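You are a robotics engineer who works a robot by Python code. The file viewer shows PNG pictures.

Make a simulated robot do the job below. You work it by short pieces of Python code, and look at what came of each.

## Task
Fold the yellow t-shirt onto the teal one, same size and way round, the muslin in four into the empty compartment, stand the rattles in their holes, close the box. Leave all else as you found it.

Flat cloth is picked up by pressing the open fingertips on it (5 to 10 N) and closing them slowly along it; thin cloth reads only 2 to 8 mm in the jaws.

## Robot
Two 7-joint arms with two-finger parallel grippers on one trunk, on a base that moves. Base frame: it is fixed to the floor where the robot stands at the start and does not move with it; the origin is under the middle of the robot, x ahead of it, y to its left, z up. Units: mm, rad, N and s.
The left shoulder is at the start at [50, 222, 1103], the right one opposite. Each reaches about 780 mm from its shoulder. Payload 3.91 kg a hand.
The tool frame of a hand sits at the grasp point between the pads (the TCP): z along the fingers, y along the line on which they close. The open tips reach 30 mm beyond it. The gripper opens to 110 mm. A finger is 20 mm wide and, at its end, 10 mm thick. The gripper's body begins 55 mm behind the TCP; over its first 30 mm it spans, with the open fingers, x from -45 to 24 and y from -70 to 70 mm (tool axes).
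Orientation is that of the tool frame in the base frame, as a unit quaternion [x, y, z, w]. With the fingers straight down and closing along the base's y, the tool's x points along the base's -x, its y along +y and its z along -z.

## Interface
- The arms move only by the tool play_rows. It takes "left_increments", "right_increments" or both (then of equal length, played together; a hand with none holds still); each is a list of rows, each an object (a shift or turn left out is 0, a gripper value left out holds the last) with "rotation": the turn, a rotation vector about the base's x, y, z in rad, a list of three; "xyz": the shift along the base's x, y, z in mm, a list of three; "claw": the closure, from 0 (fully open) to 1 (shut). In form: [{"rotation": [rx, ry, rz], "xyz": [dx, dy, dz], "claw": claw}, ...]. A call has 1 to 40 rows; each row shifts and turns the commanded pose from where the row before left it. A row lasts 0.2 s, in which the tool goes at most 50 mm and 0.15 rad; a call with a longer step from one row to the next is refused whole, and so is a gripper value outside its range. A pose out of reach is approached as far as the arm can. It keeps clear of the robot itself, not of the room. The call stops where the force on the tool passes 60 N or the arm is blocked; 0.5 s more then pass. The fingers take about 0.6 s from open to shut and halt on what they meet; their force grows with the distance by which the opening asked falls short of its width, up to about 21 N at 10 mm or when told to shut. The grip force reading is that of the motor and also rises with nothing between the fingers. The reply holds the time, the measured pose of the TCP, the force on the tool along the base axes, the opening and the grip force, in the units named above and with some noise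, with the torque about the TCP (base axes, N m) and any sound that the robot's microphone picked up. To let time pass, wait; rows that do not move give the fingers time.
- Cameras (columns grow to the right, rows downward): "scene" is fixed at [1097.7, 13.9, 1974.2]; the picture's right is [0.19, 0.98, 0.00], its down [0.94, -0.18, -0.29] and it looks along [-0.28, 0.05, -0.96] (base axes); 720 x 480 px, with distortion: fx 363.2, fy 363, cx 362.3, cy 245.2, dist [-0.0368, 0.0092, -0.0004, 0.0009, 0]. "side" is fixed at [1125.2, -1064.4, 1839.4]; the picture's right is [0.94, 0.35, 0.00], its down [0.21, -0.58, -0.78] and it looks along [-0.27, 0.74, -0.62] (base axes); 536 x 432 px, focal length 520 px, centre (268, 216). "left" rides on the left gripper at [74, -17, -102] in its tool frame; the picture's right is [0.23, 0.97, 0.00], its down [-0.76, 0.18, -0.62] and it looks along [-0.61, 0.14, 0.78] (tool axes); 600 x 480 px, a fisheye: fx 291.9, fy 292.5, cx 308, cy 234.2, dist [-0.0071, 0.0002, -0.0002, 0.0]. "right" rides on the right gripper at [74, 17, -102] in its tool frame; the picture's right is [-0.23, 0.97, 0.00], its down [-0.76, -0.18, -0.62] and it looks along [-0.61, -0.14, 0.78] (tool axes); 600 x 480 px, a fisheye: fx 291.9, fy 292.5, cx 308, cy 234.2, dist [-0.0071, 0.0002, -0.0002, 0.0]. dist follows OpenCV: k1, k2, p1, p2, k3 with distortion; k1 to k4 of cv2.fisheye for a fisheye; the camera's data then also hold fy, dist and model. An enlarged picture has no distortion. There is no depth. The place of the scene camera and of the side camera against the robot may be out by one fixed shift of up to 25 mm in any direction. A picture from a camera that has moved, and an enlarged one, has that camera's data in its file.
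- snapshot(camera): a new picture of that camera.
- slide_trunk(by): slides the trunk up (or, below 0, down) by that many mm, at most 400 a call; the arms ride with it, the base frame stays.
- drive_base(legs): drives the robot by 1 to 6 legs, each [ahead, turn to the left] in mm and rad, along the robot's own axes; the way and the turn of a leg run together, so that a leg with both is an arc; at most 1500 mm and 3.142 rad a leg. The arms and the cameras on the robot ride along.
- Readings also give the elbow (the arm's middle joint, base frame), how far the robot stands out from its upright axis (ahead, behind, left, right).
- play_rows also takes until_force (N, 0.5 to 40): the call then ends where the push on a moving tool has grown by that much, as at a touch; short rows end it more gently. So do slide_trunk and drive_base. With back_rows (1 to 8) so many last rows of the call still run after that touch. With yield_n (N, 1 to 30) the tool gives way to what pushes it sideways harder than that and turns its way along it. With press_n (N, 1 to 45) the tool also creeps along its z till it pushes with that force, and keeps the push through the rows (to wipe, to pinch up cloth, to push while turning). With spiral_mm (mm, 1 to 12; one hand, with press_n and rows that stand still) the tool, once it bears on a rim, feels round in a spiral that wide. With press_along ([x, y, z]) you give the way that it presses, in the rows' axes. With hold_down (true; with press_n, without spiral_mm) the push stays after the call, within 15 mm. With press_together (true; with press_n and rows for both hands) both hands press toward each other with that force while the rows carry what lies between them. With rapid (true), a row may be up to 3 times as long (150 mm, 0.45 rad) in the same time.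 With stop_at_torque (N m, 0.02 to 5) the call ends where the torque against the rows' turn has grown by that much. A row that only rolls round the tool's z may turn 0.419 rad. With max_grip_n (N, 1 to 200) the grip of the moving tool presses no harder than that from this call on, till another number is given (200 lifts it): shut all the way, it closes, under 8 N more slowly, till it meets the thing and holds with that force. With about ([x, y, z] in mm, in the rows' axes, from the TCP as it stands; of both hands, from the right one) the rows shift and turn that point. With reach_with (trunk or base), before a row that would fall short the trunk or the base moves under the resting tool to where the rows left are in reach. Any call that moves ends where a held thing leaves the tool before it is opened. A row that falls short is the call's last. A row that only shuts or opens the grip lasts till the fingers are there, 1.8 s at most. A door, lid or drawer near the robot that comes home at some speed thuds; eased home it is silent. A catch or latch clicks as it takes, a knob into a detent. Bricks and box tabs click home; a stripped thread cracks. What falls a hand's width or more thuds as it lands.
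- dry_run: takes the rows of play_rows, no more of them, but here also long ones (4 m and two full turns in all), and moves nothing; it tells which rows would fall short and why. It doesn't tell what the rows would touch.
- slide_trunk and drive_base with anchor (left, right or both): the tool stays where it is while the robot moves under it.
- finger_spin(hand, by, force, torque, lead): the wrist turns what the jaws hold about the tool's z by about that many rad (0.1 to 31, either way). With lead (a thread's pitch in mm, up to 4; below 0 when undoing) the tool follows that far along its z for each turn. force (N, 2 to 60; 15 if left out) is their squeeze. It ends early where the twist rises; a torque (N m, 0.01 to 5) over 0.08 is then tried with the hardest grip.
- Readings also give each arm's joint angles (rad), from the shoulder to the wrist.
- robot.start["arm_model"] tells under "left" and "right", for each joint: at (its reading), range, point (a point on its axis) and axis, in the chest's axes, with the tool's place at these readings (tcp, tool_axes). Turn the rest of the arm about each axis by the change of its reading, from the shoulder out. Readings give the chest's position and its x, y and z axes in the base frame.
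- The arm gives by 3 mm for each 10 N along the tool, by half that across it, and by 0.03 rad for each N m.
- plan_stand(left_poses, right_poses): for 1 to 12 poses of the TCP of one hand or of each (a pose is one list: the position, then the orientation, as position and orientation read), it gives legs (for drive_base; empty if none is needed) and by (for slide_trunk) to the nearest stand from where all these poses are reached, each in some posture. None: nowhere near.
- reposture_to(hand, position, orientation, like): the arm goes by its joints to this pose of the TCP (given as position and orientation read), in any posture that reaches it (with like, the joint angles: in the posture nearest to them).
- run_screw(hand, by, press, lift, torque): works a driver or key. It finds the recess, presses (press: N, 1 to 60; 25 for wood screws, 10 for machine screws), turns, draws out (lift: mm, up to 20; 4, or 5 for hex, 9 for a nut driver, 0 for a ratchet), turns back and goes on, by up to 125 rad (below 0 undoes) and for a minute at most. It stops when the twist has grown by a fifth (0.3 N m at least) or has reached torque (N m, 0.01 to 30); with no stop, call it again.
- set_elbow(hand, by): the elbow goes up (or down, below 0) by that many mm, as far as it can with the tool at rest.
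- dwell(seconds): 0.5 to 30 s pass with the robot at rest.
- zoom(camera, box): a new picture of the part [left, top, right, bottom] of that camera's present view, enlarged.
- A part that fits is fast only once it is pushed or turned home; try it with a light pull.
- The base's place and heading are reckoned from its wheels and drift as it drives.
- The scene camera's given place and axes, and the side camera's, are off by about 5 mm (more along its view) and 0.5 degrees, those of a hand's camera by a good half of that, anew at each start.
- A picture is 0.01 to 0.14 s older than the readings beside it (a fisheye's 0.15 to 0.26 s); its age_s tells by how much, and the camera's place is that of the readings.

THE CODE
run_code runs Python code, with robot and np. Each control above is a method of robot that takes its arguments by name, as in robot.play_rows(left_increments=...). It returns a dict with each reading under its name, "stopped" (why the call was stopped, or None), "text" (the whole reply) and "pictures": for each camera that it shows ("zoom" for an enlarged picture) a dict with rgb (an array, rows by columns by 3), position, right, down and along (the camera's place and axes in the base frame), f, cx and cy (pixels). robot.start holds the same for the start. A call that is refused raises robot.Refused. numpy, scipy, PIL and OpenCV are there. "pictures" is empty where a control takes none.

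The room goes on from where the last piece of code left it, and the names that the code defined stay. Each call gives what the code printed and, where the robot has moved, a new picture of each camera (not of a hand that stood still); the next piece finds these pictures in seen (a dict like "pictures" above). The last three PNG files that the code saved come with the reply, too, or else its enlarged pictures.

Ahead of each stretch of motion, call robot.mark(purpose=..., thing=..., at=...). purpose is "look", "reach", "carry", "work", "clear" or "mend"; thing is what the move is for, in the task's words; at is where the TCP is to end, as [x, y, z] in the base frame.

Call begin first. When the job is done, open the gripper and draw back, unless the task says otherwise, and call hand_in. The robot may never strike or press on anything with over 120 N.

Request:
begin()

```text
The code runs in /workdir/runs/start0.
clock: 0.0
left_position: [340.4, 416.1, 954.6]
left_orientation: [-0.001, 1.0, 0.0, -0.001]
left_force: [0.0, 0.0, 0.0]
left_wrist_torque: [0.0, 0.0, 0.0]
left_grip_width: 110.2
left_grip_force: 0.1
left_joint angles: [0.621, 1.541, -0.463, 1.993, -1.525, 1.728, -2.7]
left_elbow: [75.0, 519.0, 1099.0]
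right_position: [356.5, -188.6, 1078.1]
right_orientation: [-0.002, 1.0, 0.0, -0.001]
right_force: [0.0, 0.0, 0.0]
right_wrist_torque: [0.0, 0.0, 0.0]
right_grip_width: 110.2
right_grip_force: 0.1
right_joint angles: [2.217, 0.871, -1.756, 2.0, -1.065, 1.689, -2.025]
right_elbow: [217.0, -437.0, 1225.0]
trunk travel left (down, up): [-345.0, 137.0]
robot x, y, heading: [2.8, 0.4, -0.0]
stands out: [400.0, 290.0, 580.0, 500.0]
chest position: [-0.0, 0.0, 1103.2]
chest axes: [[1.0, 0.0, 0.0], [0.0, 1.0, 0.0], [0.0, 0.0, 1.0]]
at 0 s; pictures: scene, right, left, side
```

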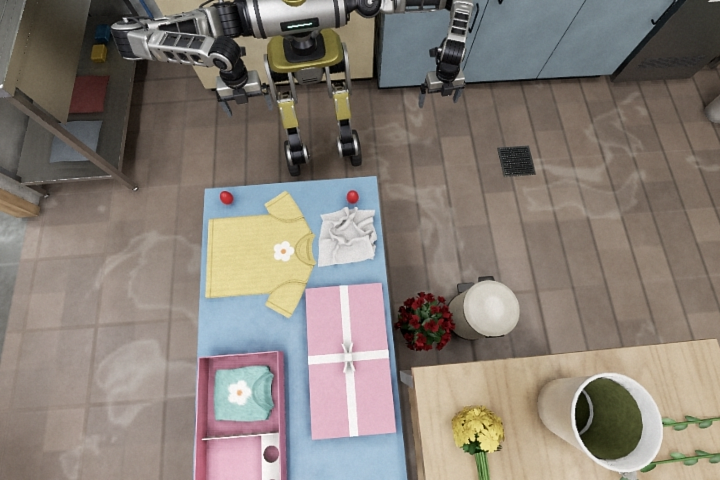

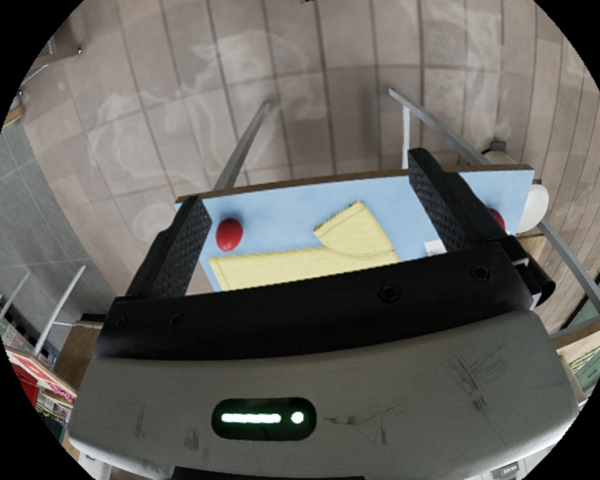

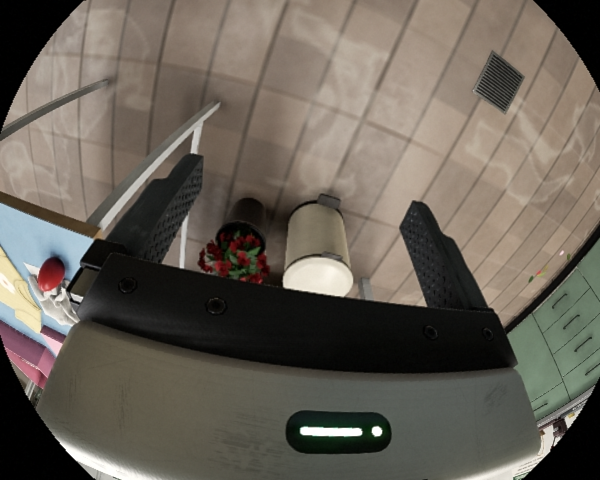

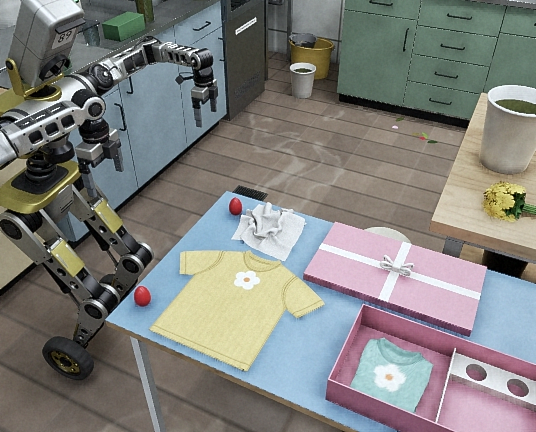

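```python
import json
print(robot.start.keys())
for k,v in robot.start['pictures'].items():
    print(k,{a:b for a,b in v.items() if a!='rgb'})
print(robot.start['arm_model'])
from PIL import Image
def sv(p,n):
    Image.fromarray(p['rgb']).save(n)
z1=robot.zoom(camera='scene',box=[180,160,420,340])['pictures']['zoom']
z2=robot.zoom(camera='scene',box=[180,300,420,480])['pictures']['zoom']
z3=robot.zoom(camera='side',box=[296,252,536,432])['pictures']['zoom']
for z in (z1,z2,z3): print({a:b for a,b in z.items() if a!='rgb'}, z['rgb'].shape)
```

```text
dict_keys(['stopped', 'text', 'clock', 'left_position', 'left_orientation', 'left_force', 'left_wrist_torque', 'left_grip_width', 'left_grip_force', 'left_joint angles', 'left_elbow', 'right_position', 'right_orientation', 'right_force', 'right_wrist_torque', 'right_grip_width', 'right_grip_force', 'right_joint angles', 'right_elbow', 'trunk travel left (down, up)', 'robot x, y, heading', 'stands out', 'chest position', 'chest axes', 'pictures', 'arm_model'])
scene {'position': array([1097.7,   13.9, 1974.2]), 'right': array([0.1858, 0.9826, 0.    ]), 'down': array([ 0.9408, -0.1779, -0.2884]), 'along': array([-0.2834,  0.0536, -0.9575]), 'f': 363.2, 'cx': 362.3, 'cy': 245.2, 'fy': 363.0, 'dist': array([-0.0368,  0.0092, -0.0004,  0.0009,  0.    ]), 'model': 'radial', 'age_s': 0.127}
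right {'position': array([ 283.4, -171.5, 1181. ]), 'right': array([ 0.2251,  0.9743, -0.001 ]), 'down': array([ 0.7634, -0.1758,  0.6216]), 'along': array([ 0.6054, -0.1408, -0.7834]), 'f': 291.9, 'cx': 308.0, 'cy': 234.2, 'fy': 292.5, 'dist': array([-0.0071,  0.0002, -0.0002,  0.    ]), 'model': 'fisheye', 'age_s': 0.18}
left {'position': array([ 267. ,  398.3, 1057.4]), 'right': array([-2.274e-01,  9.738e-01, -6.000e-04]), 'down': array([0.7624, 0.1784, 0.622 ]), 'along': array([ 0.6059,  0.1409, -0.783 ]), 'f': 291.9, 'cx': 308.0, 'cy': 234.2, 'fy': 292.5, 'dist': array([-0.0071,  0.0002, -0.0002,  0.    ]), 'model': 'fisheye', 'age_s': 0.217}
side {'position': array([ 1125.2, -1064.4,  1839.4]), 'right': array([0.9385, 0.3453, 0.    ]), 'down': array([ 0.2139, -0.5815, -0.7849]), 'along': array([-0.271 ,  0.7367, -0.6196]), 'f': 520.0, 'cx': 268.0, 'cy': 216.0, 'age_s': 0.106}
{'left': {'at': [0.62134, 1.5406, -0.46199, 1.99247, -1.52629, 1.72753, -2.69985], 'range': [[-1.15192, 2.96706], [-0.40143, 2.56563], [-2.56563, 2.56563], [0.03491, 2.51327], [-2.86234, 2.86234], [-2.00713, 2.00713], [-3.00197, 3.00197]], 'point': [[50.0, 157.8, 0.0], [50.0, 222.2, 0.0], [51.6, 311.5, -2.2], [75.0, 519.4, -4.1], [165.7, 498.7, 11.0], [340.7, 416.2, 41.4], [340.6, 416.2, -13.6]], 'axis': [[0.0, -1.0, 0.0], [0.8131, 0.0, 0.5822], [-0.0175, -0.9995, 0.0245], [0.1585, -0.027, -0.987], [-0.8936, 0.4213, -0.155], [0.4267, 0.9044, -0.0013], [0.0017, 0.0007, 1.0]], 'slides': [False, False, False, False, False, False, False], 'tcp': [340.4, 416.1, -148.6], 'tool_axes': [[-1.0, -0.001, 0.0017], [-0.001, 1.0, -0.0007], [-0.0017, -0.0007, -1.0]]}, 'right': {'at': [2.21744, 0.87162, -1.75563, 2.0005, -1.06395, 1.68948, -2.02406], 'range': [[-1.15192, 2.96706], [-0.40143, 2.56563], [-2.56563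, 2.56563], [0.03491, 2.51327], [-2.86234, 2.86234], [-2.00713, 2.00713], [-3.00197, 3.00197]], 'point': [[50.0, -157.8, 0.0], [50.0, -222.2, 0.0], [95.9, -290.6, 34.6], [217.1, -437.4, 121.5], [272.2, -363.6, 141.9], [356.9, -188.5, 164.9], [356.8, -188.6, 109.9]], 'axis': [[0.0, -1.0, 0.0], [0.6025, 0.0, -0.7981], [0.5137, -0.7654, 0.3878], [-0.48, 0.1182, 0.8693], [0.4325, 0.894, 0.1172], [-0.9003, 0.4353, 0.0021], [-0.0024, -0.0002, -1.0]], 'slides': [False, False, False, False, False, False, False], 'tcp': [356.4, -188.6, -25.1], 'tool_axes': [[-1.0, -0.0029, 0.0024], [-0.0029, 1.0, -0.0002], [-0.0024, -0.0002, -1.0]]}}
{'position': array([1097.7,   13.9, 1974.2]), 'right': array([0.1858, 0.9826, 0.    ]), 'down': array([ 0.9408, -0.1779, -0.2884]), 'along': array([-0.2834,  0.0536, -0.9575]), 'f': 961.0, 'cx': 527.6, 'cy': 228.0, 'age_s': 0.127} (482, 720, 3)
{'position': array([1097.7,   13.9, 1974.2]), 'right': array([0.1858, 0.9826, 0.    ]), 'down': array([ 0.9408, -0.1779, -0.2884]), 'along': array([-0.2834,  0.0536, -0.9575]), 'f': 943.7, 'cx': 526.6, 'cy': -142.8, 'age_s': 0.127} (482, 720, 3)
{'position': array([ 1125.2, -1064.4,  1839.4]), 'right': array([0.9385, 0.3453, 0.    ]), 'down': array([ 0.2139, -0.5815, -0.7849]), 'along': array([-0.271 ,  0.7367, -0.6196]), 'f': 1161.3, 'cx': -62.5, 'cy': -50.4, 'age_s': 0.106} (432, 536, 3)
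at 0 s; pictures: 002_zoom.png, 003_zoom.png, 004_zoom.png
```

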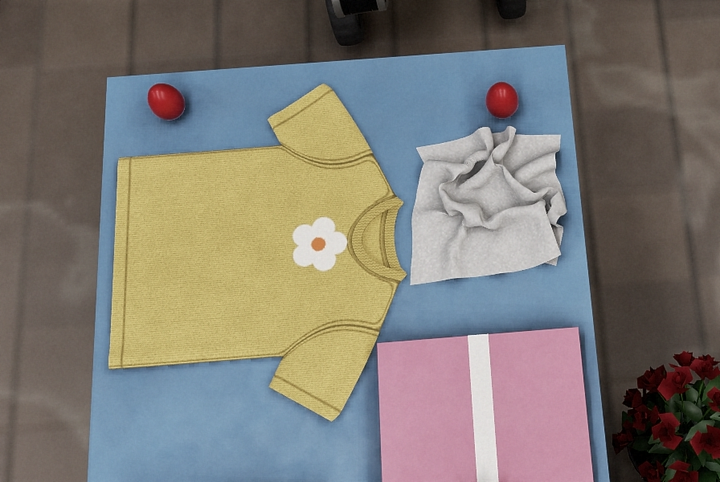

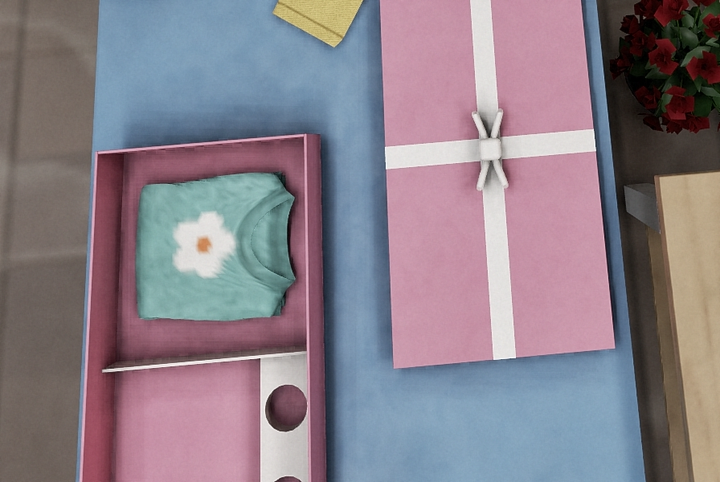

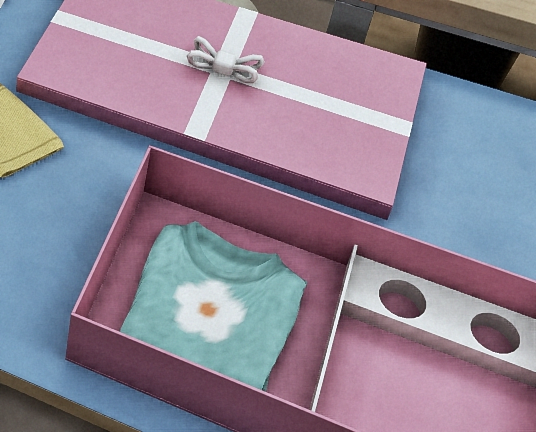

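```python
import cv2
from scipy.spatial.transform import Rotation as Rot
np.set_printoptions(precision=1,suppress=True,linewidth=160)
def ray(p,uv):
    u,v=uv
    fx=p['f']; fy=p.get('fy',fx)
    K=np.array([[fx,0,p['cx']],[0,fy,p['cy']],[0,0,1.]])
    m=p.get('model')
    pt=np.array([[[u,v]]],float)
    if m=='fisheye':
        xd=(u-p['cx'])/fx; yd=(v-p['cy'])/fy; td=np.hypot(xd,yd); k=p['dist']; t=td
        for _ in range(10):
            t=td/(1+k[0]*t**2+k[1]*t**4+k[2]*t**6+k[3]*t**8)
        s=np.sin(t)/max(td,1e-9)
        d=np.array([xd*s,yd*s,np.cos(t)])
    elif m=='radial':
        x,y=cv2.undistortPoints(pt,K,np.array(p['dist']))[0,0]; d=np.array([x,y,1])
    else:
        d=np.array([(u-p['cx'])/fx,(v-p['cy'])/fy,1])
    w=d[0]*np.array(p['right'])+d[1]*np.array(p['down'])+d[2]*np.array(p['along'])
    return np.array(p['position'],float), w/np.linalg.norm(w)
def proj(p,P):
    P=np.atleast_2d(np.array(P,float))-p['position']
    c=np.stack([P@p['right'],P@p['down'],P@p['along']],-1)
    fx=p['f']; fy=p.get('fy',fx); m=p.get('model')
    if m=='fisheye':
        r=np.hypot(c[:,0],c[:,1]); t=np.arctan2(r,c[:,2]); k=p['dist']
        td=t*(1+k[0]*t**2+k[1]*t**4+k[2]*t**6+k[3]*t**8)
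        x=c[:,0]/np.maximum(r,1e-9)*td; y=c[:,1]/np.maximum(r,1e-9)*td
    else:
        x=c[:,0]/c[:,2]; y=c[:,1]/c[:,2]
        if m=='radial':
            k1,k2,p1,p2,k3=p['dist']; r2=x*x+y*y; g=1+k1*r2+k2*r2**2+k3*r2**3
            x,y=x*g+2*p1*x*y+p2*(r2+2*x*x), y*g+p1*(r2+2*y*y)+2*p2*x*y
    return np.stack([x*fx+p['cx'],y*fy+p['cy']],-1)
def onz(p,uv,z):
    o,d=ray(p,uv); return o+d*(z-o[2])/d[2]
def tri(*obs):
    A=np.zeros((3,3));b=np.zeros(3);R=[]
    for p,uv in obs:
        o,d=ray(p,uv); M=np.eye(3)-np.outer(d,d); A+=M;b+=M@o;R.append((o,M))
    X=np.linalg.solve(A,b)
    return X,[round(float(np.linalg.norm(M@(X-o))),1) for o,M in R]
S0=robot.start['pictures']
z4=robot.zoom(camera='side',box=[96,180,346,385])['pictures']['zoom']
print('lid near right',tri((z1,(377,343)),(z3,(17,78))))
print('lid far right',tri((z2,(393,368)),(z3,(391,205))))
print('lid far left',tri((z2,(615,349)),(z3,(426,63))))
print('box near left',tri((z2,(319,134)),(z3,(150,147))))
print('box near right',tri((z2,(94,152)),(z3,(71,315))))
print('flower',tri((z2,(203,245)),(z3,(208,309))))
print('hole1',tri((z2,(286,407)),(z3,(402,298))))
print('sleeve',tri((z2,(334,47)),(z3,(63,146))))
print('div',tri((z2,(305,351)),(z3,(356,246))))
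```

```text
lid near right (array([ 877.1, -120.2,  881.1]), [0.3, 0.3])
lid far right (array([1295.7, -164.7,  880.6]), [2.0, 2.0])
lid far left (array([1320.8,   65.9,  885.2]), [2.6, 2.6])
box near left (array([1048.3, -204.3,  915.5]), [0.3, 0.3])
box near right (array([1023.6, -438.8,  925.9]), [0.6, 0.6])
flower (array([1139.4, -350.8,  873.3]), [1.3, 1.3])
hole1 (array([1311.8, -278.6,  879.5]), [2.6, 2.6])
sleeve (array([ 952.4, -186.3,  861.6]), [0.6, 0.6])
div (array([1261.3, -248.1,  899.8]), [3.4, 3.4])
at 0 s; pictures: 005_zoom.png
```

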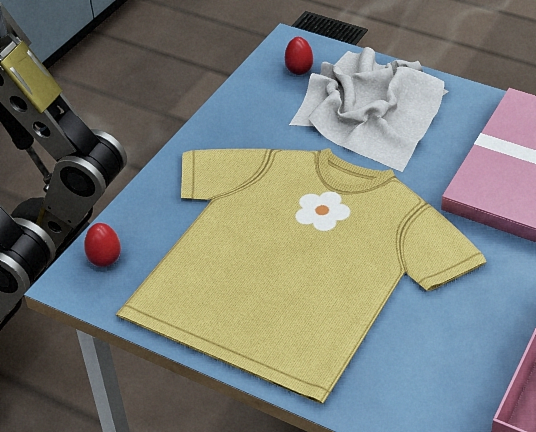

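```python
print('tbl near left',tri((z1,(565,45)),(z4,(280,24))))
print('tbl near right',tri((z1,(107,77)),(z4,(25,295))))
print('hem near',tri((z1,(118,158)),(z4,(117,315))))
print('hem far',tri((z1,(108,368)),(z4,(324,402))))
print('flower',tri((z1,(318,244)),(z4,(322,210))))
print('sl near top',tri((z1,(326,83)),(z4,(182,152))))
print('sl near bot',tri((z1,(267,118)),(z4,(182,199))))
print('sl far top',tri((z1,(334,421)),(z4,(486,262))))
print('sl far bot',tri((z1,(269,388)),(z4,(427,291))))
print('rattle R',tri((z1,(166,101)),(z4,(102,244))))
print('rattle L',tri((z1,(502,100)),(z4,(299,55))))
print('mus c1',tri((z1,(411,285)),(z4,(404,170))))
print('mus c2',tri((z1,(416,148)),(z4,(289,124))))
z5=robot.zoom(camera='right',box=[160,140,420,320])['pictures']['zoom']
z6=robot.zoom(camera='scene',box=[305,185,395,275])['pictures']['zoom']
z7=robot.zoom(camera='side',box=[220,185,320,270])['pictures']['zoom']
```

```text
tbl near left (array([533.4, 168.5, 863.5]), [3.6, 3.6])
tbl near right (array([ 466.3, -414.5,  854.3]), [1.9, 1.9])
hem near (array([ 582.8, -406. ,  858.5]), [1.2, 1.2])
hem far (array([ 844.7, -433.2,  860.5]), [0.4, 0.4])
flower (array([ 739.9, -175.4,  862.3]), [1.5, 1.5])
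sl near top (array([ 527.9, -139.8,  861. ]), [3.8, 3.8])
sl near bot (array([ 565.9, -217.8,  861.8]), [0.6, 0.6])
sl far top (array([ 952.5, -184.1,  858.1]), [0.3, 0.3])
sl far bot (array([ 901.1, -252.6,  860.1]), [0.7, 0.7])
rattle R (array([ 526.3, -334.8,  881. ]), [3.0, 3.0])
rattle L (array([606.2,  74. , 890.6]), [3.5, 3.5])
mus c1 (array([812.1, -72.9, 864. ]), [0.6, 0.6])
mus c2 (array([638.4, -40.8, 863.4]), [3.0, 3.0])
at 0 s; pictures: 006_zoom.png, 007_zoom.png, 008_zoom.png
```

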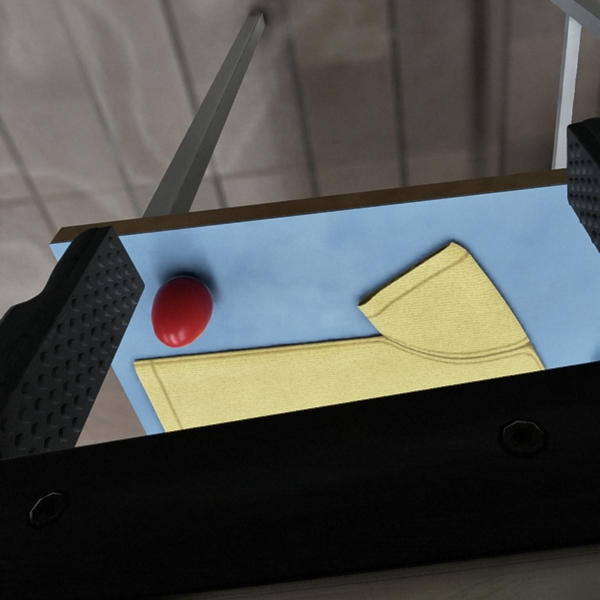

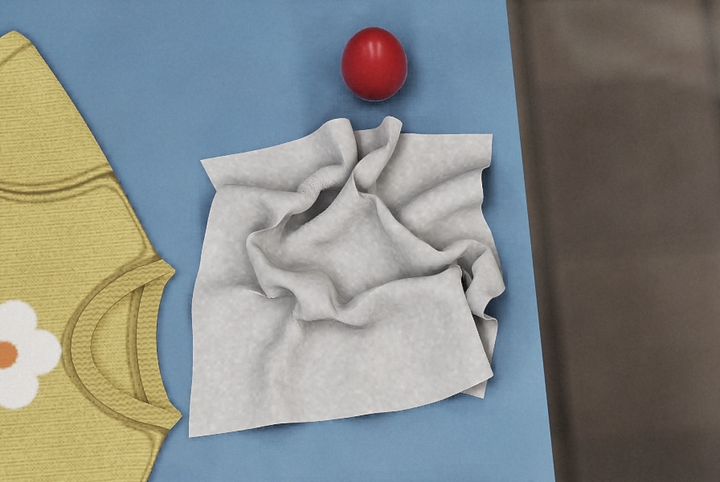

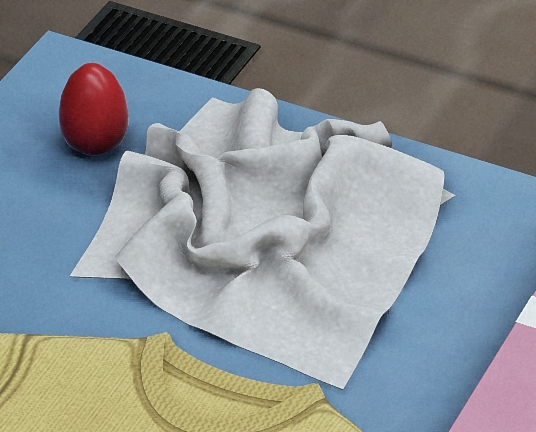

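```python
pts={'tbl nr':((107,77),(25,295),(50,243)),'hem near':((118,158),(117,315),(134,359)),'sl top':((326,83),(182,152),(453,241)),'sl bot':((267,118),(182,199),(359,305)),'rat':((166,101),(102,244),(182,311))}
for k,(a,b,c) in pts.items():
    print(k,tri((z1,a),(z4,b)),tri((z1,a),(z5,c)),tri((z4,b),(z5,c)),onz(z5,c,855))
A=onz(z1,(107,77),855);B=onz(z1,(565,45),855)
print(A,B,np.linalg.norm(B-A),np.arctan2(-(B-A)[0],(B-A)[1]))
C=onz(z2,(76,481),855);D=onz(z2,(648,481),855)
print(np.arctan2((C-A)[1],(C-A)[0]),np.arctan2((D-B)[1],(D-B)[0]))
```

```text
tbl nr (array([ 466.3, -414.5,  854.3]), [1.9, 1.9]) (array([ 453.1, -424. ,  826.3]), [0.7, 0.7]) (array([ 450.3, -408.6,  840.9]), [5.9, 5.9]) [ 439.4 -402.8  855. ]
hem near (array([ 582.8, -406. ,  858.5]), [1.2, 1.2]) (array([ 569. , -417.2,  824.8]), [1.2, 1.2]) (array([ 564.5, -399.9,  839.2]), [9.3, 9.3]) [ 544.7 -395.1  855. ]
sl top (array([ 527.9, -139.8,  861. ]), [3.8, 3.8]) (array([ 514.4, -147.3,  825.1]), [3.2, 3.2]) (array([ 511.2, -141.1,  847.5]), [13.8, 13.8]) [ 495.5 -152.3  855. ]
sl bot (array([ 565.9, -217.8,  861.8]), [0.6, 0.6]) (array([ 551.4, -224.8,  830.2]), [0.5, 0.5]) (array([ 550.5, -214.8,  844.3]), [12.0, 12.0]) [ 532.5 -221.5  855. ]
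rat (array([ 526.3, -334.8,  881. ]), [3.0, 3.0]) (array([ 513.5, -344.5,  850. ]), [0.6, 0.6]) (array([ 508.5, -330.4,  867.1]), [8.8, 8.8]) [ 510.1 -342.5  855. ]
[ 468.8 -413.7  855. ] [533.1 169.8 855. ] 587.0091506192057 -0.10969827631941244
-0.10523421068804441 -0.10319250011259354
at 0 s; pictures: none, as the robot has not moved
```

```python
from PIL import ImageDraw
def pose(r,h): return np.array(r[h+'_position'],float), Rot.from_quat(r[h+'_orientation'])
def mark(p,P,name=None,col=(0,255,0),im=None):
    im=im or Image.fromarray(p['rgb']); d=ImageDraw.Draw(im)
    for u,v in proj(p,P):
        d.line([u-4,v,u+4,v],fill=col); d.line([u,v-4,u,v+4],fill=col)
    if name: im.save(name)
    return im
def tips(r,h):
    P,R=pose(r,h); w=r[h+'_grip_width']/2
    return np.array([P+R.apply([sx*10,s*(w+t),30]) for s in(-1,1) for sx in (-1,1) for t in (0,10)])
za=robot.zoom(camera='side',box=[160,50,250,140])['pictures']['zoom']
zb=robot.zoom(camera='side',box=[55,115,145,205])['pictures']['zoom']
zc=robot.zoom(camera='scene',box=[400,50,490,120])['pictures']['zoom']
zd=robot.zoom(camera='scene',box=[200,60,290,130])['pictures']['zoom']
ia=mark(za,tips(robot.start,'left'));ib=mark(zb,tips(robot.start,'right'));ic=mark(zc,tips(robot.start,'left'));id_=mark(zd,tips(robot.start,'right'))
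def hcat(ims,name):
    W=sum(i.width for i in ims);H=max(i.height for i in ims);o=Image.new('RGB',(W,H));x=0
    for i in ims:o.paste(i,(x,0));x+=i.width
    o.save(name)
hcat([ia,ib],'a.png');hcat([ic,id_],'b.png')
```

```text
at 0 s; pictures: a.png, b.png
```

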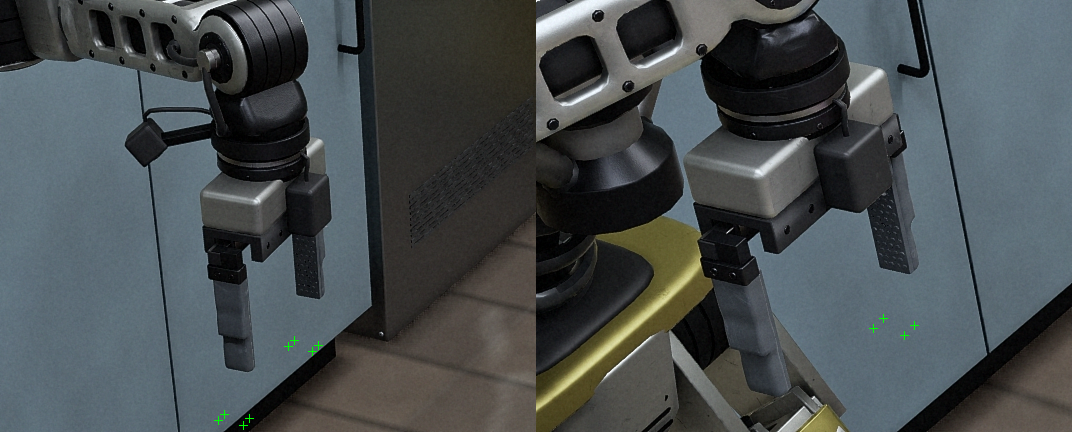

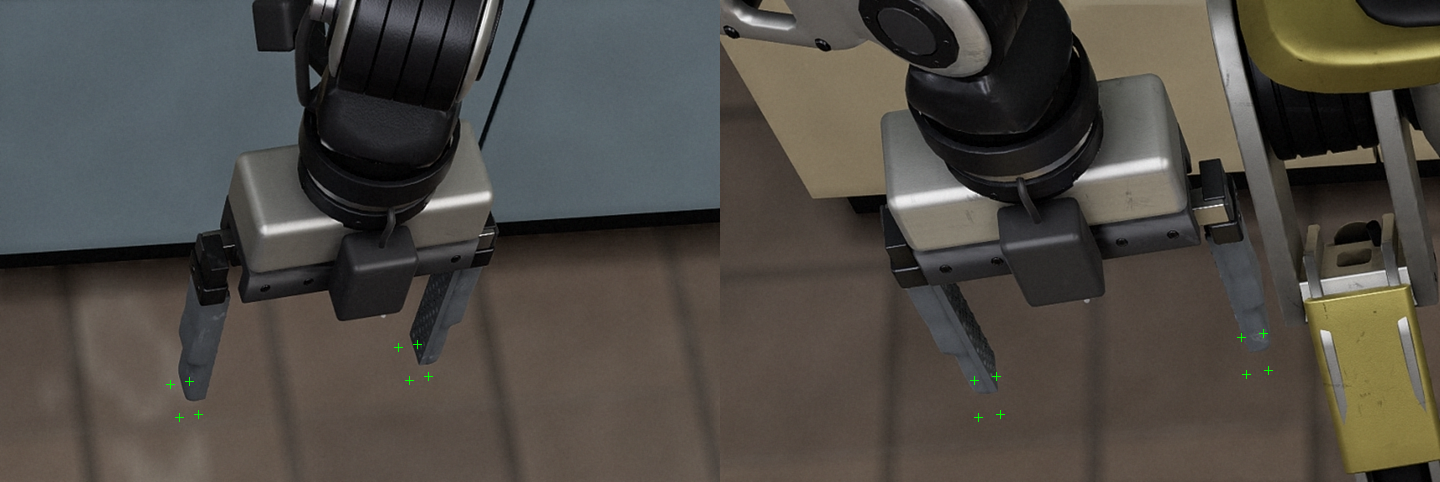

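```python
from scipy.optimize import least_squares
def corr(p,dp,rv):
    q=dict(p); R=Rot.from_rotvec(rv)
    q['position']=np.array(p['position'])+dp
    for k in('right','down','along'): q[k]=R.apply(p[k])
    return q
PL,RL=pose(robot.start,'left');PR,RR=pose(robot.start,'right')
known=[('side',za,(241,371),PL+RL.apply([0,-64,30])),('side',za,(311,297),PL+RL.apply([0,55,30])),
('side',zb,(235,393),PR+RR.apply([0,-64,30])),('side',zb,(361,271),PR+RR.apply([0,55,30])),
('scene',zc,(195,400),PL+RL.apply([-9,-60,30])),('scene',zc,(428,363),PL+RL.apply([-9,60,30])),
('scene',zd,(268,392),PR+RR.apply([-9,-60,30])),('scene',zd,(539,349),PR+RR.apply([-9,60,30]))]
shared=[] # (list of (cam,pic,uv), plane offset or None)
for k,(a,b,c) in pts.items():
    shared.append(([('scene',z1,a),('side',z4,b),('right',z5,c)],{'tbl nr':0,'rat':None}.get(k,3)))
shared+=[([('scene',z1,(565,45)),('side',z4,(280,24)),('right',S0['right'],(534,170))],0),
([('scene',z1,(108,368)),('side',z4,(324,402))],3),([('scene',z1,(318,244)),('side',z4,(322,210))],4),
([('scene',z1,(334,421)),('side',z4,(486,262))],3),([('scene',z1,(269,388)),('side',z4,(427,291))],3),
([('scene',z1,(502,100)),('side',z4,(299,55)),('left',S0['left'],(51,274))],None),
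([('scene',z1,(377,343)),('side',z3,(17,78))],'lid'),([('scene',z2,(393,368)),('side',z3,(391,205))],'lid'),([('scene',z2,(615,349)),('side',z3,(426,63))],'lid'),
([('scene',z2,(319,134)),('side',z3,(150,147))],'box'),([('scene',z2,(94,152)),('side',z3,(71,315))],'box'),([('scene',z2,(286,407)),('side',z3,(402,298))],None),([('scene',z2,(203,245)),('side',z3,(208,309))],None)]
X0=[tri(*[(p,uv) for c,p,uv in o])[0] for o,_ in shared]
cams=['scene','side','right','left']
def unpack(x):
    d=x[:3];C={}
    for i,c in enumerate(cams):
        C[c]=(x[3+6*i:6+6*i]+(d if i<2 else 0),x[6+6*i:9+6*i]/1000)
    return C,x[27:30],x[30:].reshape(-1,3)
def res(x):
    C,h,X=unpack(x);r=list(x[:3]/15)
    for i in range(4):
        r+=list(x[3+6*i:6+6*i]/(5 if i<2 else 2.5))+list(x[6+6*i:9+6*i]/(7 if i<2 else 4))
    for c,p,uv,P in known: r+=list((proj(corr(p,*C[c]),P)[0]-uv)/3)
    for (o,pl),P in zip(shared,X):
        for c,p,uv in o: r+=list((proj(corr(p,*C[c]),P)[0]-uv)/1.5)
        if pl=='lid': r.append((P[2]-h[1])/1)
        elif pl=='box': r.append((P[2]-h[2])/1)
        elif pl is not None: r.append((P[2]-h[0]-pl)/1.5)
    return np.array(r)
x0=np.r_[np.zeros(27),850,880,920,np.ravel(X0)]
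s=least_squares(res,x0);CAL,hh,X=unpack(s.x)
print(s.cost,s.x[:27],hh);print(X);print(res(s.x)[27:43])
```

```text
18.43462122058045 [  1.3  -8.8 -14.8   1.4   0.9   3.    5.6   1.1   1.4  -1.3  -1.9  -4.7  -8.1  -2.1   1.8  -0.    1.7  -0.2   2.3  -0.1   0.4   0.2   0.4  -0.3   0.4   0.1
   0.5] [816.9 840.7 884.5]
[[ 457.2 -426.4  816.9]
 [ 574.  -416.9  819.2]
 [ 518.  -147.1  820.1]
 [ 557.4 -224.6  821. ]
 [ 517.7 -345.4  843.4]
 [ 518.9  171.2  816.2]
 [ 841.4 -444.3  820.8]
 [ 733.7 -182.2  821. ]
 [ 950.8 -191.2  819.3]
 [ 898.4 -260.7  820. ]
 [ 595.2   73.3  846.1]
 [ 873.6 -125.9  840.6]
 [1300.4 -170.3  840.7]
 [1326.4   66.4  840.8]
 [1048.6 -212.9  883.4]
 [1023.5 -449.4  885.7]
 [1316.7 -286.2  841.2]
 [1141.4 -360.2  835.6]]
[-0.1 -0.1 -0.5  0.4  0.  -0.1  0.3  0.3  0.8  0.1 -0.2  0.2  0.  -0.2 -0.  -0. ]
at 0 s; pictures: none, as the robot has not moved
```

```python
ZT=820.
def cz(cam,box):
    return corr(robot.zoom(camera=cam,box=[int(b) for b in box])['pictures']['zoom'],*CAL[cam])
c1=corr(z1,*CAL['scene']);c2=corr(z2,*CAL['scene']);c3=corr(z3,*CAL['side']);c4=corr(z4,*CAL['side'])
A=onz(c1,(107,77),ZT);B=onz(c1,(565,45),ZT);C=onz(c2,(76,481),ZT);D=onz(c2,(648,481),ZT)
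print(A,B,np.linalg.norm(B-A),'%.4f %.4f %.4f'%(np.arctan2(-(B-A)[0],(B-A)[1]),np.arctan2((C-A)[1],(C-A)[0]),np.arctan2((D-B)[1],(D-B)[0])))
TH=-0.105; O=A.copy(); O[2]=0
RT=Rot.from_rotvec([0,0,TH])
def T2B(P): return RT.apply(np.array(P,float))+O
def B2T(P): return RT.inv().apply(np.array(P,float)-O)
def topmap(p,u0,u1,v0,v1,z,sc=1.5,name=None,step=50,T=None):
    # picture: right=+u, up=+v (as seen from the table's right side)
    T=T or T2B
    us=np.arange(u0,u1,1/sc);vs=np.arange(v1,v0,-1/sc)
    U,V=np.meshgrid(us,vs);P=T(np.stack([U.ravel(),V.ravel(),np.full(U.size,z)],-1))
    uv=proj(p,P).astype(np.float32).reshape(*U.shape,2)
    im=Image.fromarray(cv2.remap(p['rgb'],uv[...,0],uv[...,1],cv2.INTER_CUBIC)).convert('RGBA')
    ov=Image.new('RGBA',im.size,(0,0,0,0));d=ImageDraw.Draw(ov)
    for u in range(int(np.ceil(u0/step)*step),int(u1),step):
        d.line([(u-u0)*sc,0,(u-u0)*sc,im.height],fill=(0,0,0,55));d.text(((u-u0)*sc+2,2),str(u),fill=(255,0,0,255))
    for v in range(int(np.ceil(v0/step)*step),int(v1),step):
        d.line([0,(v1-v)*sc,im.width,(v1-v)*sc],fill=(0,0,0,55));d.text((2,(v1-v)*sc+2),str(v),fill=(255,0,0,255))
    im=Image.alpha_composite(im,ov).convert('RGB')
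    if name: im.save(name)
    return im
zf=cz('scene',[170,150,470,480])
topmap(zf,-30,1030,-30,630,ZT,1.3,'a.png')
zt=cz('scene',[195,345,295,445]); sv(zt,'b.png')
zs=cz('side',[335,320,450,425]); sv(zs,'c.png')
print(B2T(X))
```

```text
[ 458.8 -424.4  820. ] [521.8 170.9 820. ] 598.6047705549108 -0.1054 -0.1031 -0.1019
[[ -1.4  -2.1 816.9]
 [113.8  19.5 819.2]
 [ 29.9 281.9 820.1]
 [ 77.1 209.  821. ]
 [ 50.3  84.7 843.4]
 [ -2.6 598.6 816.2]
 [382.6  20.3 820.8]
 [248.  269.7 821. ]
 [464.9 283.5 819.3]
 [420.1 208.8 820. ]
 [ 83.5 509.2 846.1]
 [381.2 340.3 840.6]
 [810.3 340.9 840.7]
 [811.4 579.  840.8]
 [564.4 272.1 883.4]
 [564.2  34.3 885.7]
 [838.7 227.3 841.2]
 [672.1 135.4 835.6]]
at 0 s; pictures: a.png, b.png, c.png
```

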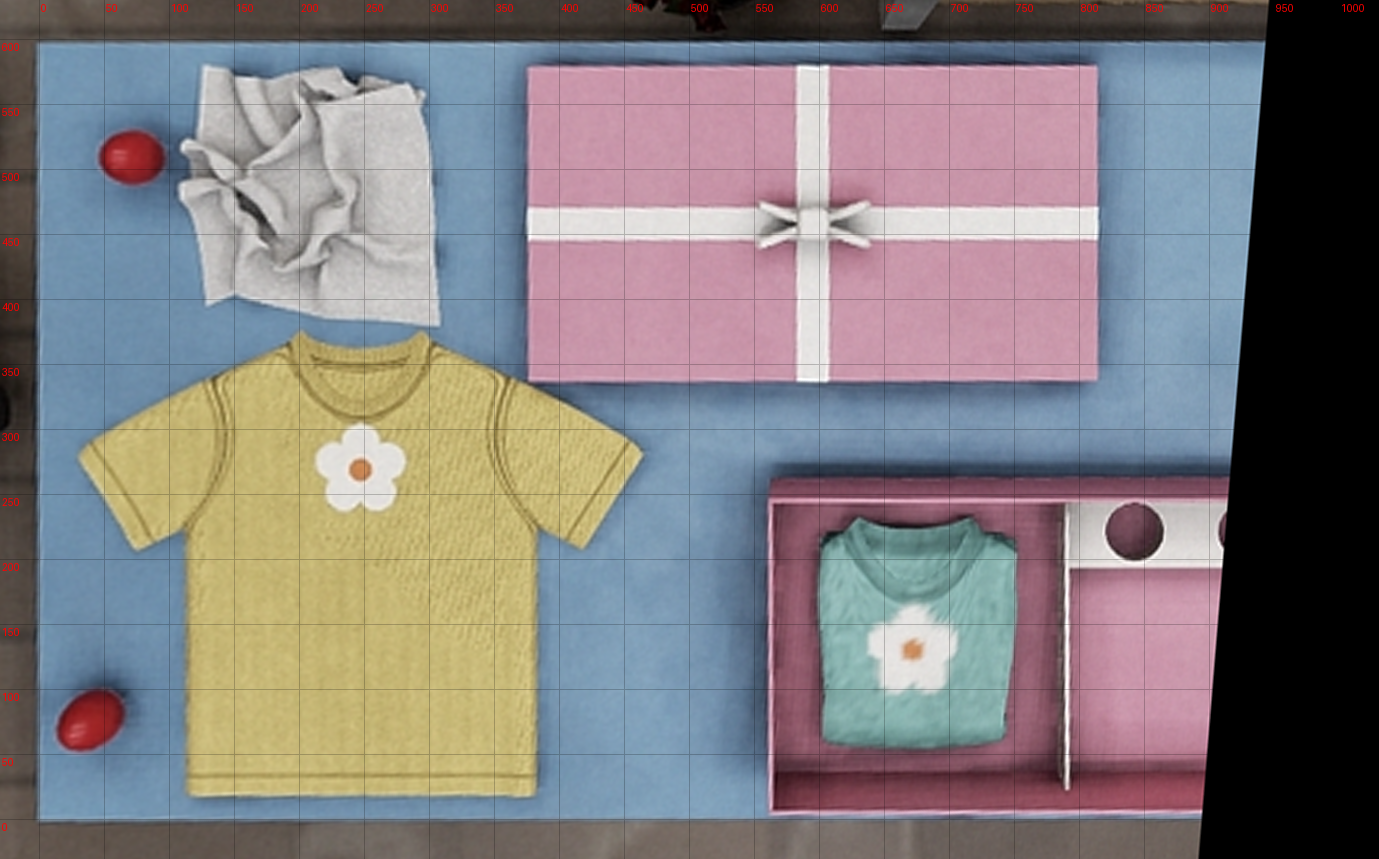

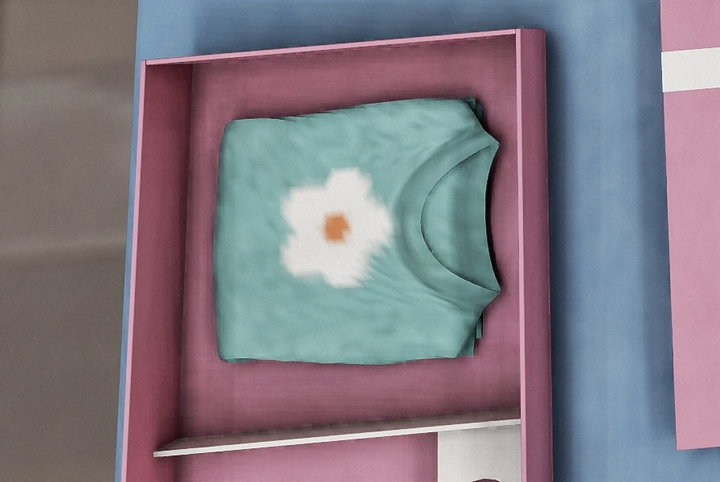

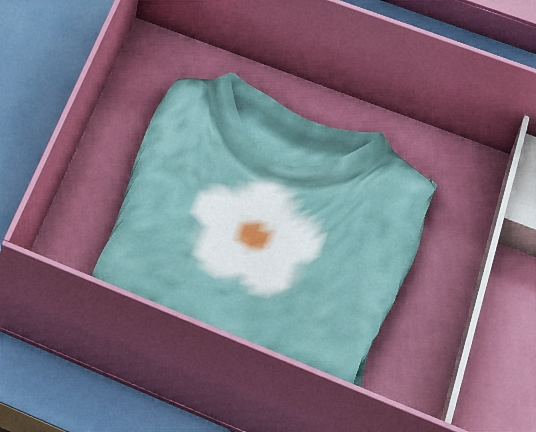

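```python
sc0=corr(S0['scene'],*CAL['scene']);sd0=corr(S0['side'],*CAL['side']);rc0=S0['right']
print('shelf leg',onz(sc0,(135,189),0),'other',onz(sc0,(40,212),0),onz(sc0,(20,182),150),onz(sc0,(120,176),150))
for h in (750,850,900): print('top corner',h,onz(sc0,(12,95),h),onz(sc0,(30,0),h))
print('wheels',onz(sc0,(295,160),100),onz(sc0,(350,150),100))
print('table legs',onz(rc0,(268,103),0),onz(rc0,(391,91),0), B2T(onz(rc0,(268,103),0)))
za=cz('scene',[0,0,240,240]);sv(za,'a.png')
zb=cz('side',[0,130,220,400]);sv(zb,'b.png')
zc=cz('scene',[240,0,400,190]);sv(zc,'c.png')
```

```text
shelf leg [  -78.6 -1150.3     0. ] other [  -35.  -1718.8     0. ] [ -158.1 -1716.3   150. ] [  -86.4 -1146.9   150. ]
top corner 750 [ -158.4 -1219.5   750. ] [ -684.5 -1195.3   750. ]
top corner 850 [  -54.6 -1118.5   850. ] [ -537.3 -1096.2   850. ]
top corner 900 [   -2.6 -1067.9   900. ] [ -463.7 -1046.7   900. ]
wheels [ -31.1 -168.   100. ] [-37.5 156.3 100. ]
table legs [ 502.6 -389.1    0. ] [552.6 109.5   0. ] [39.9 39.6  0. ]
at 0 s; pictures: a.png, b.png, c.png
```

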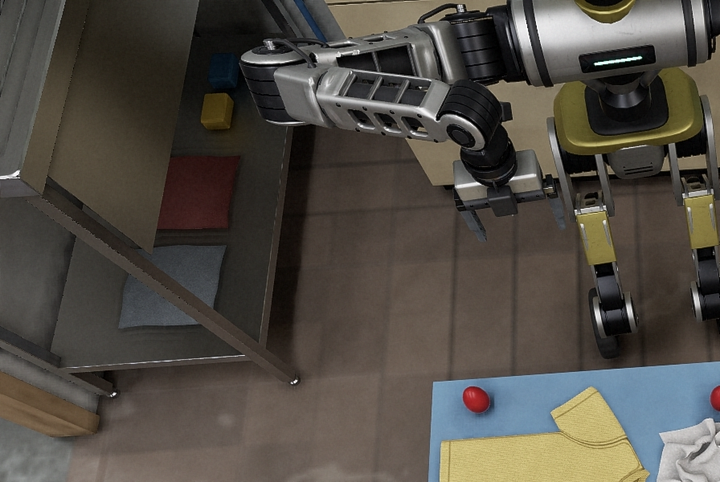

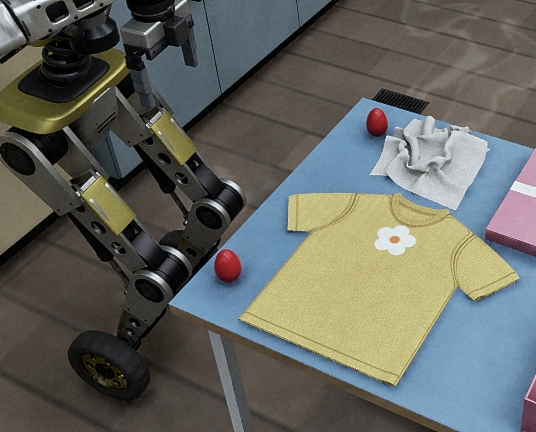

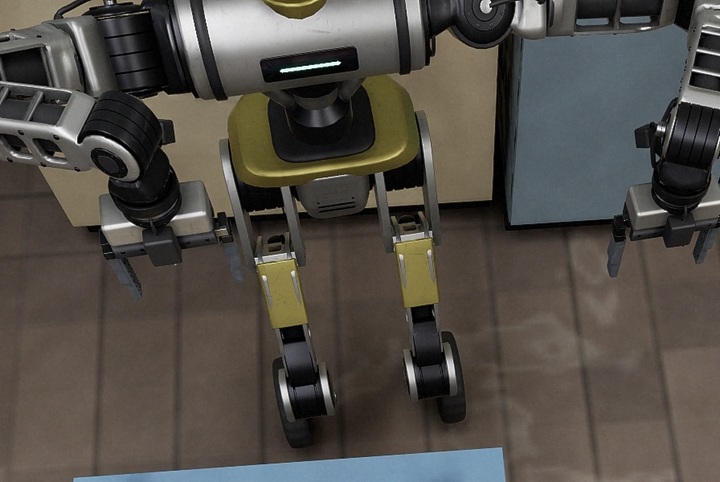

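```python
print('knee R',tri((zc,(281,392)),(zb,(151,288))))
print('knee L inner',tri((zc,(408,375)),(zb,(210,217))))
print('yellow R top',tri((zc,(277,264)),(zb,(100,205))),'bottom',tri((zc,(290,326)),(zb,(122,238))))
print('pelvis fr',tri((zc,(243,180)),(zb,(42,130))),tri((zc,(415,158)),(zb,(128,68))))
print('wheel',tri((zc,(280,402)),(zb,(100,368))))
print(robot.start['text'])
```

```text
knee R (array([ 148.4, -165.6,  451.8]), [3.6, 3.6])
knee L inner (array([143.5,  77.5, 437.8]), [0.7, 0.7])
yellow R top (array([  19.5, -119.3,  624.1]), [16.7, 16.7]) bottom (array([  66.1, -122.9,  533.7]), [2.9, 2.9])
pelvis fr (array([ -24. , -138.2,  808.8]), [6.4, 6.4]) (array([-38.5, 139.1, 779.8]), [1.3, 1.3])
wheel (array([ -39.1, -209. ,  128.9]), [3.6, 3.6])
clock: 0.0
left_position: [340.4, 416.1, 954.6]
left_orientation: [-0.001, 1.0, 0.0, -0.001]
left_force: [0.0, 0.0, 0.0]
left_wrist_torque: [0.0, 0.0, 0.0]
left_grip_width: 110.2
left_grip_force: 0.1
left_joint angles: [0.621, 1.541, -0.463, 1.993, -1.525, 1.728, -2.7]
left_elbow: [75.0, 519.0, 1099.0]
right_position: [356.5, -188.6, 1078.1]
right_orientation: [-0.002, 1.0, 0.0, -0.001]
right_force: [0.0, 0.0, 0.0]
right_wrist_torque: [0.0, 0.0, 0.0]
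right_grip_width: 110.2
right_grip_force: 0.1
right_joint angles: [2.217, 0.871, -1.756, 2.0, -1.065, 1.689, -2.025]
right_elbow: [217.0, -437.0, 1225.0]
trunk travel left (down, up): [-345.0, 137.0]
robot x, y, heading: [2.8, 0.4, -0.0]
stands out: [400.0, 290.0, 580.0, 500.0]
chest position: [-0.0, 0.0, 1103.2]
chest axes: [[1.0, 0.0, 0.0], [0.0, 1.0, 0.0], [0.0, 0.0, 1.0]]
at 0 s; pictures: none, as the robot has not moved
```

```python
AM=robot.start['arm_model']
def fk(h,q,full=False):
    m=AM[h];R=np.eye(3);t=np.zeros(3);pts=[];axs=[]
    for i in range(7):
        a=np.array(m['axis'][i]);a=a/np.linalg.norm(a);p=np.array(m['point'][i])
        pts.append(R@p+t);axs.append(R@a)
        Ri=Rot.from_rotvec(a*(q[i]-m['at'][i])).as_matrix()
        t=R@(p-Ri@p)+t;R=R@Ri
    P=R@np.array(m['tcp'])+t;M=R@np.array(m['tool_axes']).T
    return (P,M,np.array(pts),np.array(axs)) if full else (P,M)
def ik(h,P,M,q0,it=60):
    rg=np.array(AM[h]['range']);q=np.array(q0,float);mid=rg.mean(1);hw=(rg[:,1]-rg[:,0])/2
    for k in range(it):
        p,m,pts_,ax=fk(h,q,True)
        e=np.r_[(P-p)/300,Rot.from_matrix(M@m.T).as_rotvec()]
        J=np.vstack([np.cross(ax,p-pts_).T/300,ax.T])
        Ji=J.T@np.linalg.inv(J@J.T+1e-3*np.eye(6))
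        dq=Ji@e+(np.eye(7)-Ji@J)@(-0.15*((q-mid)/hw)**5)*(k<it-10)
        n=np.abs(dq).max()
        q=np.clip(q+dq*min(1,0.3/max(n,1e-9)),rg[:,0]+.02,rg[:,1]-.02)
    return q,np.linalg.norm(e[:3])*300,np.linalg.norm(e[3:])
R0=Rot.from_quat([0,1,0,0])
def ori_c(yaw,pitch=0):  # chest axes: yaw about z, then lean the fingers ahead
    return (Rot.from_rotvec([0,-pitch,0])*Rot.from_rotvec([0,0,yaw])*R0).as_matrix()
def T2C(P,st): # stand: u,v,z of chest ; heading +v
    return np.array([P[1]-st[1],-(P[0]-st[0]),P[2]-st[2]],float)
st=(335,-170,1200)
np.set_printoptions(precision=2)
tests=[('left',(140,325,850),-1.57),('left',(140,325,850),1.57),('left',(215,325,1200),-1.57),('left',(215,30,850),-1.57),
('right',(356,325,850),1.57),('right',(356,325,850),-1.57),('right',(431,325,1200),1.57),('right',(431,30,850),1.57),
('left',(125,85,850),0),('left',(373,85,850),0),('right',(200,322,850),0),('right',(298,322,850),0),
('right',(125,85,850),0),('left',(200,322,850),0),('left',(298,322,850),0),
('right',(520,85,850),0),('right',(273,85,850),0),('left',(446,322,850),0),
('left',(620,70,870),-1.57),('right',(730,70,870),1.57),('right',(890,100,870),0),('right',(935,227,880),0),('left',(140,405,850),-1.57),('right',(300,395,850),1.57)]
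for h,P,y in tests:
    q=np.array(AM[h]['at'])
    for f in (0.33,0.66,1): q,e,er=ik(h,T2C(P,st),ori_c(y*f),q,30)
    print(h,P,y,q,round(e,1),round(er,2),fk(h,q,True)[2][3].round())
print('cabinets',onz(sc0,(290,80),0),onz(sc0,(205,88),0),onz(sc0,(380,87),0))
```

```text
left (140, 325, 850) -1.57 [ 1.46  0.59 -1.94  1.4  -1.6   1.13 -2.98] 0.3 0.9 [305. 373. -36.]
left (140, 325, 850) 1.57 [ 1.19  0.63 -1.51  1.4  -1.85  1.36 -0.78] 0.0 0.0 [285. 381. -93.]
left (215, 325, 1200) -1.57 [ 1.78  0.39 -1.24  1.27 -1.49  1.99 -2.98] 5.3 0.79 [326. 317.  64.]
left (215, 30, 850) -1.57 [ 1.38  0.58 -2.18  2.43 -2.25  1.26 -2.7 ] 0.0 0.0 [301. 371. -61.]
right (356, 325, 850) 1.57 [ 1.41  0.13 -1.88  1.15 -1.59  1.2  -2.98] 0.3 0.69 [ 342. -243.  -55.]
right (356, 325, 850) -1.57 [ 1.31  0.15 -1.72  1.15 -1.73  1.29 -0.54] 0.0 0.0 [ 337. -248.  -78.]
right (431, 325, 1200) 1.57 [ 1.78  0.32 -1.24  1.24 -1.5   1.99 -2.98] 3.5 0.76 [ 331. -299.   66.]
right (431, 30, 850) 1.57 [ 1.44  0.43 -2.22  2.39 -2.19  1.21 -2.6 ] 0.0 0.0 [ 323. -331.  -48.]
left (125, 85, 850) 0 [ 0.81  1.1  -1.46  2.36 -2.22  1.42 -1.85] 0.0 0.0 [ 163.  478. -105.]
left (373, 85, 850) 0 [ 1.26  0.1  -1.88  1.92 -1.98  1.37 -1.23] 0.0 0.0 [332. 233. -96.]
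right (200, 322, 850) 0 [ 1.23 -0.38 -1.63  0.26 -1.75  1.32 -2.33] 63.2 0.1 [303. -93. -90.]
right (298, 322, 850) 0 [ 1.31 -0.03 -1.73  0.97 -1.71  1.3  -2.1 ] 0.0 0.0 [ 336. -192.  -81.]
right (125, 85, 850) 0 [ 1.08 -0.38 -1.73  1.22 -2.    1.48 -1.42] 35.0 0.06 [ 286.  -93. -129.]
left (200, 322, 850) 0 [ 1.29  0.49 -1.67  1.37 -1.78  1.3  -2.21] 0.0 0.0 [311. 344. -79.]
left (298, 322, 850) 0 [ 1.3   0.21 -1.7   1.2  -1.76  1.31 -2.11] 0.0 0.0 [334. 265. -81.]
right (520, 85, 850) 0 [ 1.07  0.99 -1.74  2.35 -2.2   1.37 -1.69] 0.0 0.0 [ 205. -461.  -90.]
right (273, 85, 850) 0 [ 1.29  0.01 -1.9   1.85 -1.94  1.34 -1.22] 0.0 0.0 [ 335. -206.  -88.]
left (446, 322, 850) 0 [ 1.25 -0.36 -1.65  0.52 -1.76  1.33 -2.23] 0.0 0.0 [307.  98. -87.]
left (620, 70, 870) -1.57 [ 1.08 -0.38 -1.7   0.98 -1.99  1.51 -2.98] 170.2 0.32 [ 285.   93. -130.]
right (730, 70, 870) 1.57 [ 0.3   1.75 -1.    2.24 -1.9   0.93 -2.98] 0.5 1.07 [  49. -518.   38.]
right (890, 100, 870) 0 [ 1.    1.72 -1.57  1.67 -1.54  1.   -2.98] 0.1 0.22 [  28. -519.   14.]
right (935, 227, 880) 0 [ 1.09  1.3  -1.39  1.03 -1.53  1.26 -2.98] 0.2 0.44 [ 139. -504.  -43.]
left (140, 405, 850) -1.57 [ 1.34  0.37 -1.73  0.86 -1.58  1.25 -2.98] 0.6 1.22 [326. 311. -68.]
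right (300, 395, 850) 1.57 [ 1.28 -0.35 -1.69  0.19 -1.6   1.29 -2.98] 8.2 1.18 [ 310. -101.  -80.]
cabinets [-692.48 -133.85    0.  ] [-735.8  -693.46    0.  ] [-527.96  439.73   -0.  ]
at 0 s; pictures: none, as the robot has not moved
```

```python
F=T2B([335,-170,0]);h1=TH+np.pi/2;h0=-1.3;Rr=270.
n=lambda a:np.array([-np.sin(a),np.cos(a)]);e=lambda a:np.array([np.cos(a),np.sin(a)])
Ld=np.linalg.solve(np.c_[e(h0),e(h1)],F[:2]+Rr*n(h1)-Rr*n(h0))
print(F,Ld)
robot.mark(purpose='reach',thing='yellow t-shirt',at=T2B([356,325,850]).tolist())
r=robot.slide_trunk(by=125)
r=robot.drive_base(legs=[[0,h0],[float(Ld[0]),0],[Rr*(h1-h0),h1-h0],[float(Ld[1]),0]])
print(r['text'])
```

```text
[ 774.12 -628.55    0.  ] [857.12 154.26]
clock: 17.7
left_position: [422.3, -224.5, 1079.2]
left_orientation: [-0.673, 0.74, -0.001, 0.0]
left_force: [-0.8, 0.8, 1.0]
left_wrist_torque: [-0.27, -0.23, -0.26]
left_grip_width: 110.2
left_grip_force: 0.0
left_joint angles: [0.618, 1.539, -0.456, 1.993, -1.525, 1.73, -2.7]
left_elbow: [294.0, -479.0, 1223.0]
right_position: [1025.7, -266.4, 1202.8]
right_orientation: [-0.674, 0.739, -0.001, -0.001]
right_force: [0.7, 1.2, -0.9]
right_wrist_torque: [-0.29, 0.12, 0.01]
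right_grip_width: 110.2
right_grip_force: 0.1
right_joint angles: [2.217, 0.871, -1.754, 1.998, -1.063, 1.691, -2.025]
right_elbow: [1260.0, -429.0, 1349.0]
trunk travel left (down, up): [-469.0, 13.0]
robot x, y, heading: [801.4, -599.6, 1.476]
stands out: [400.0, 290.0, 580.0, 500.0]
chest position: [803.8, -603.2, 1227.4]
chest axes: [[0.0958, 0.9954, -0.0005], [-0.9954, 0.0958, 0.0], [0.0001, 0.0005, 1.0]]
cut short: leg 3
at 18 s; pictures: scene, right, left, side
```

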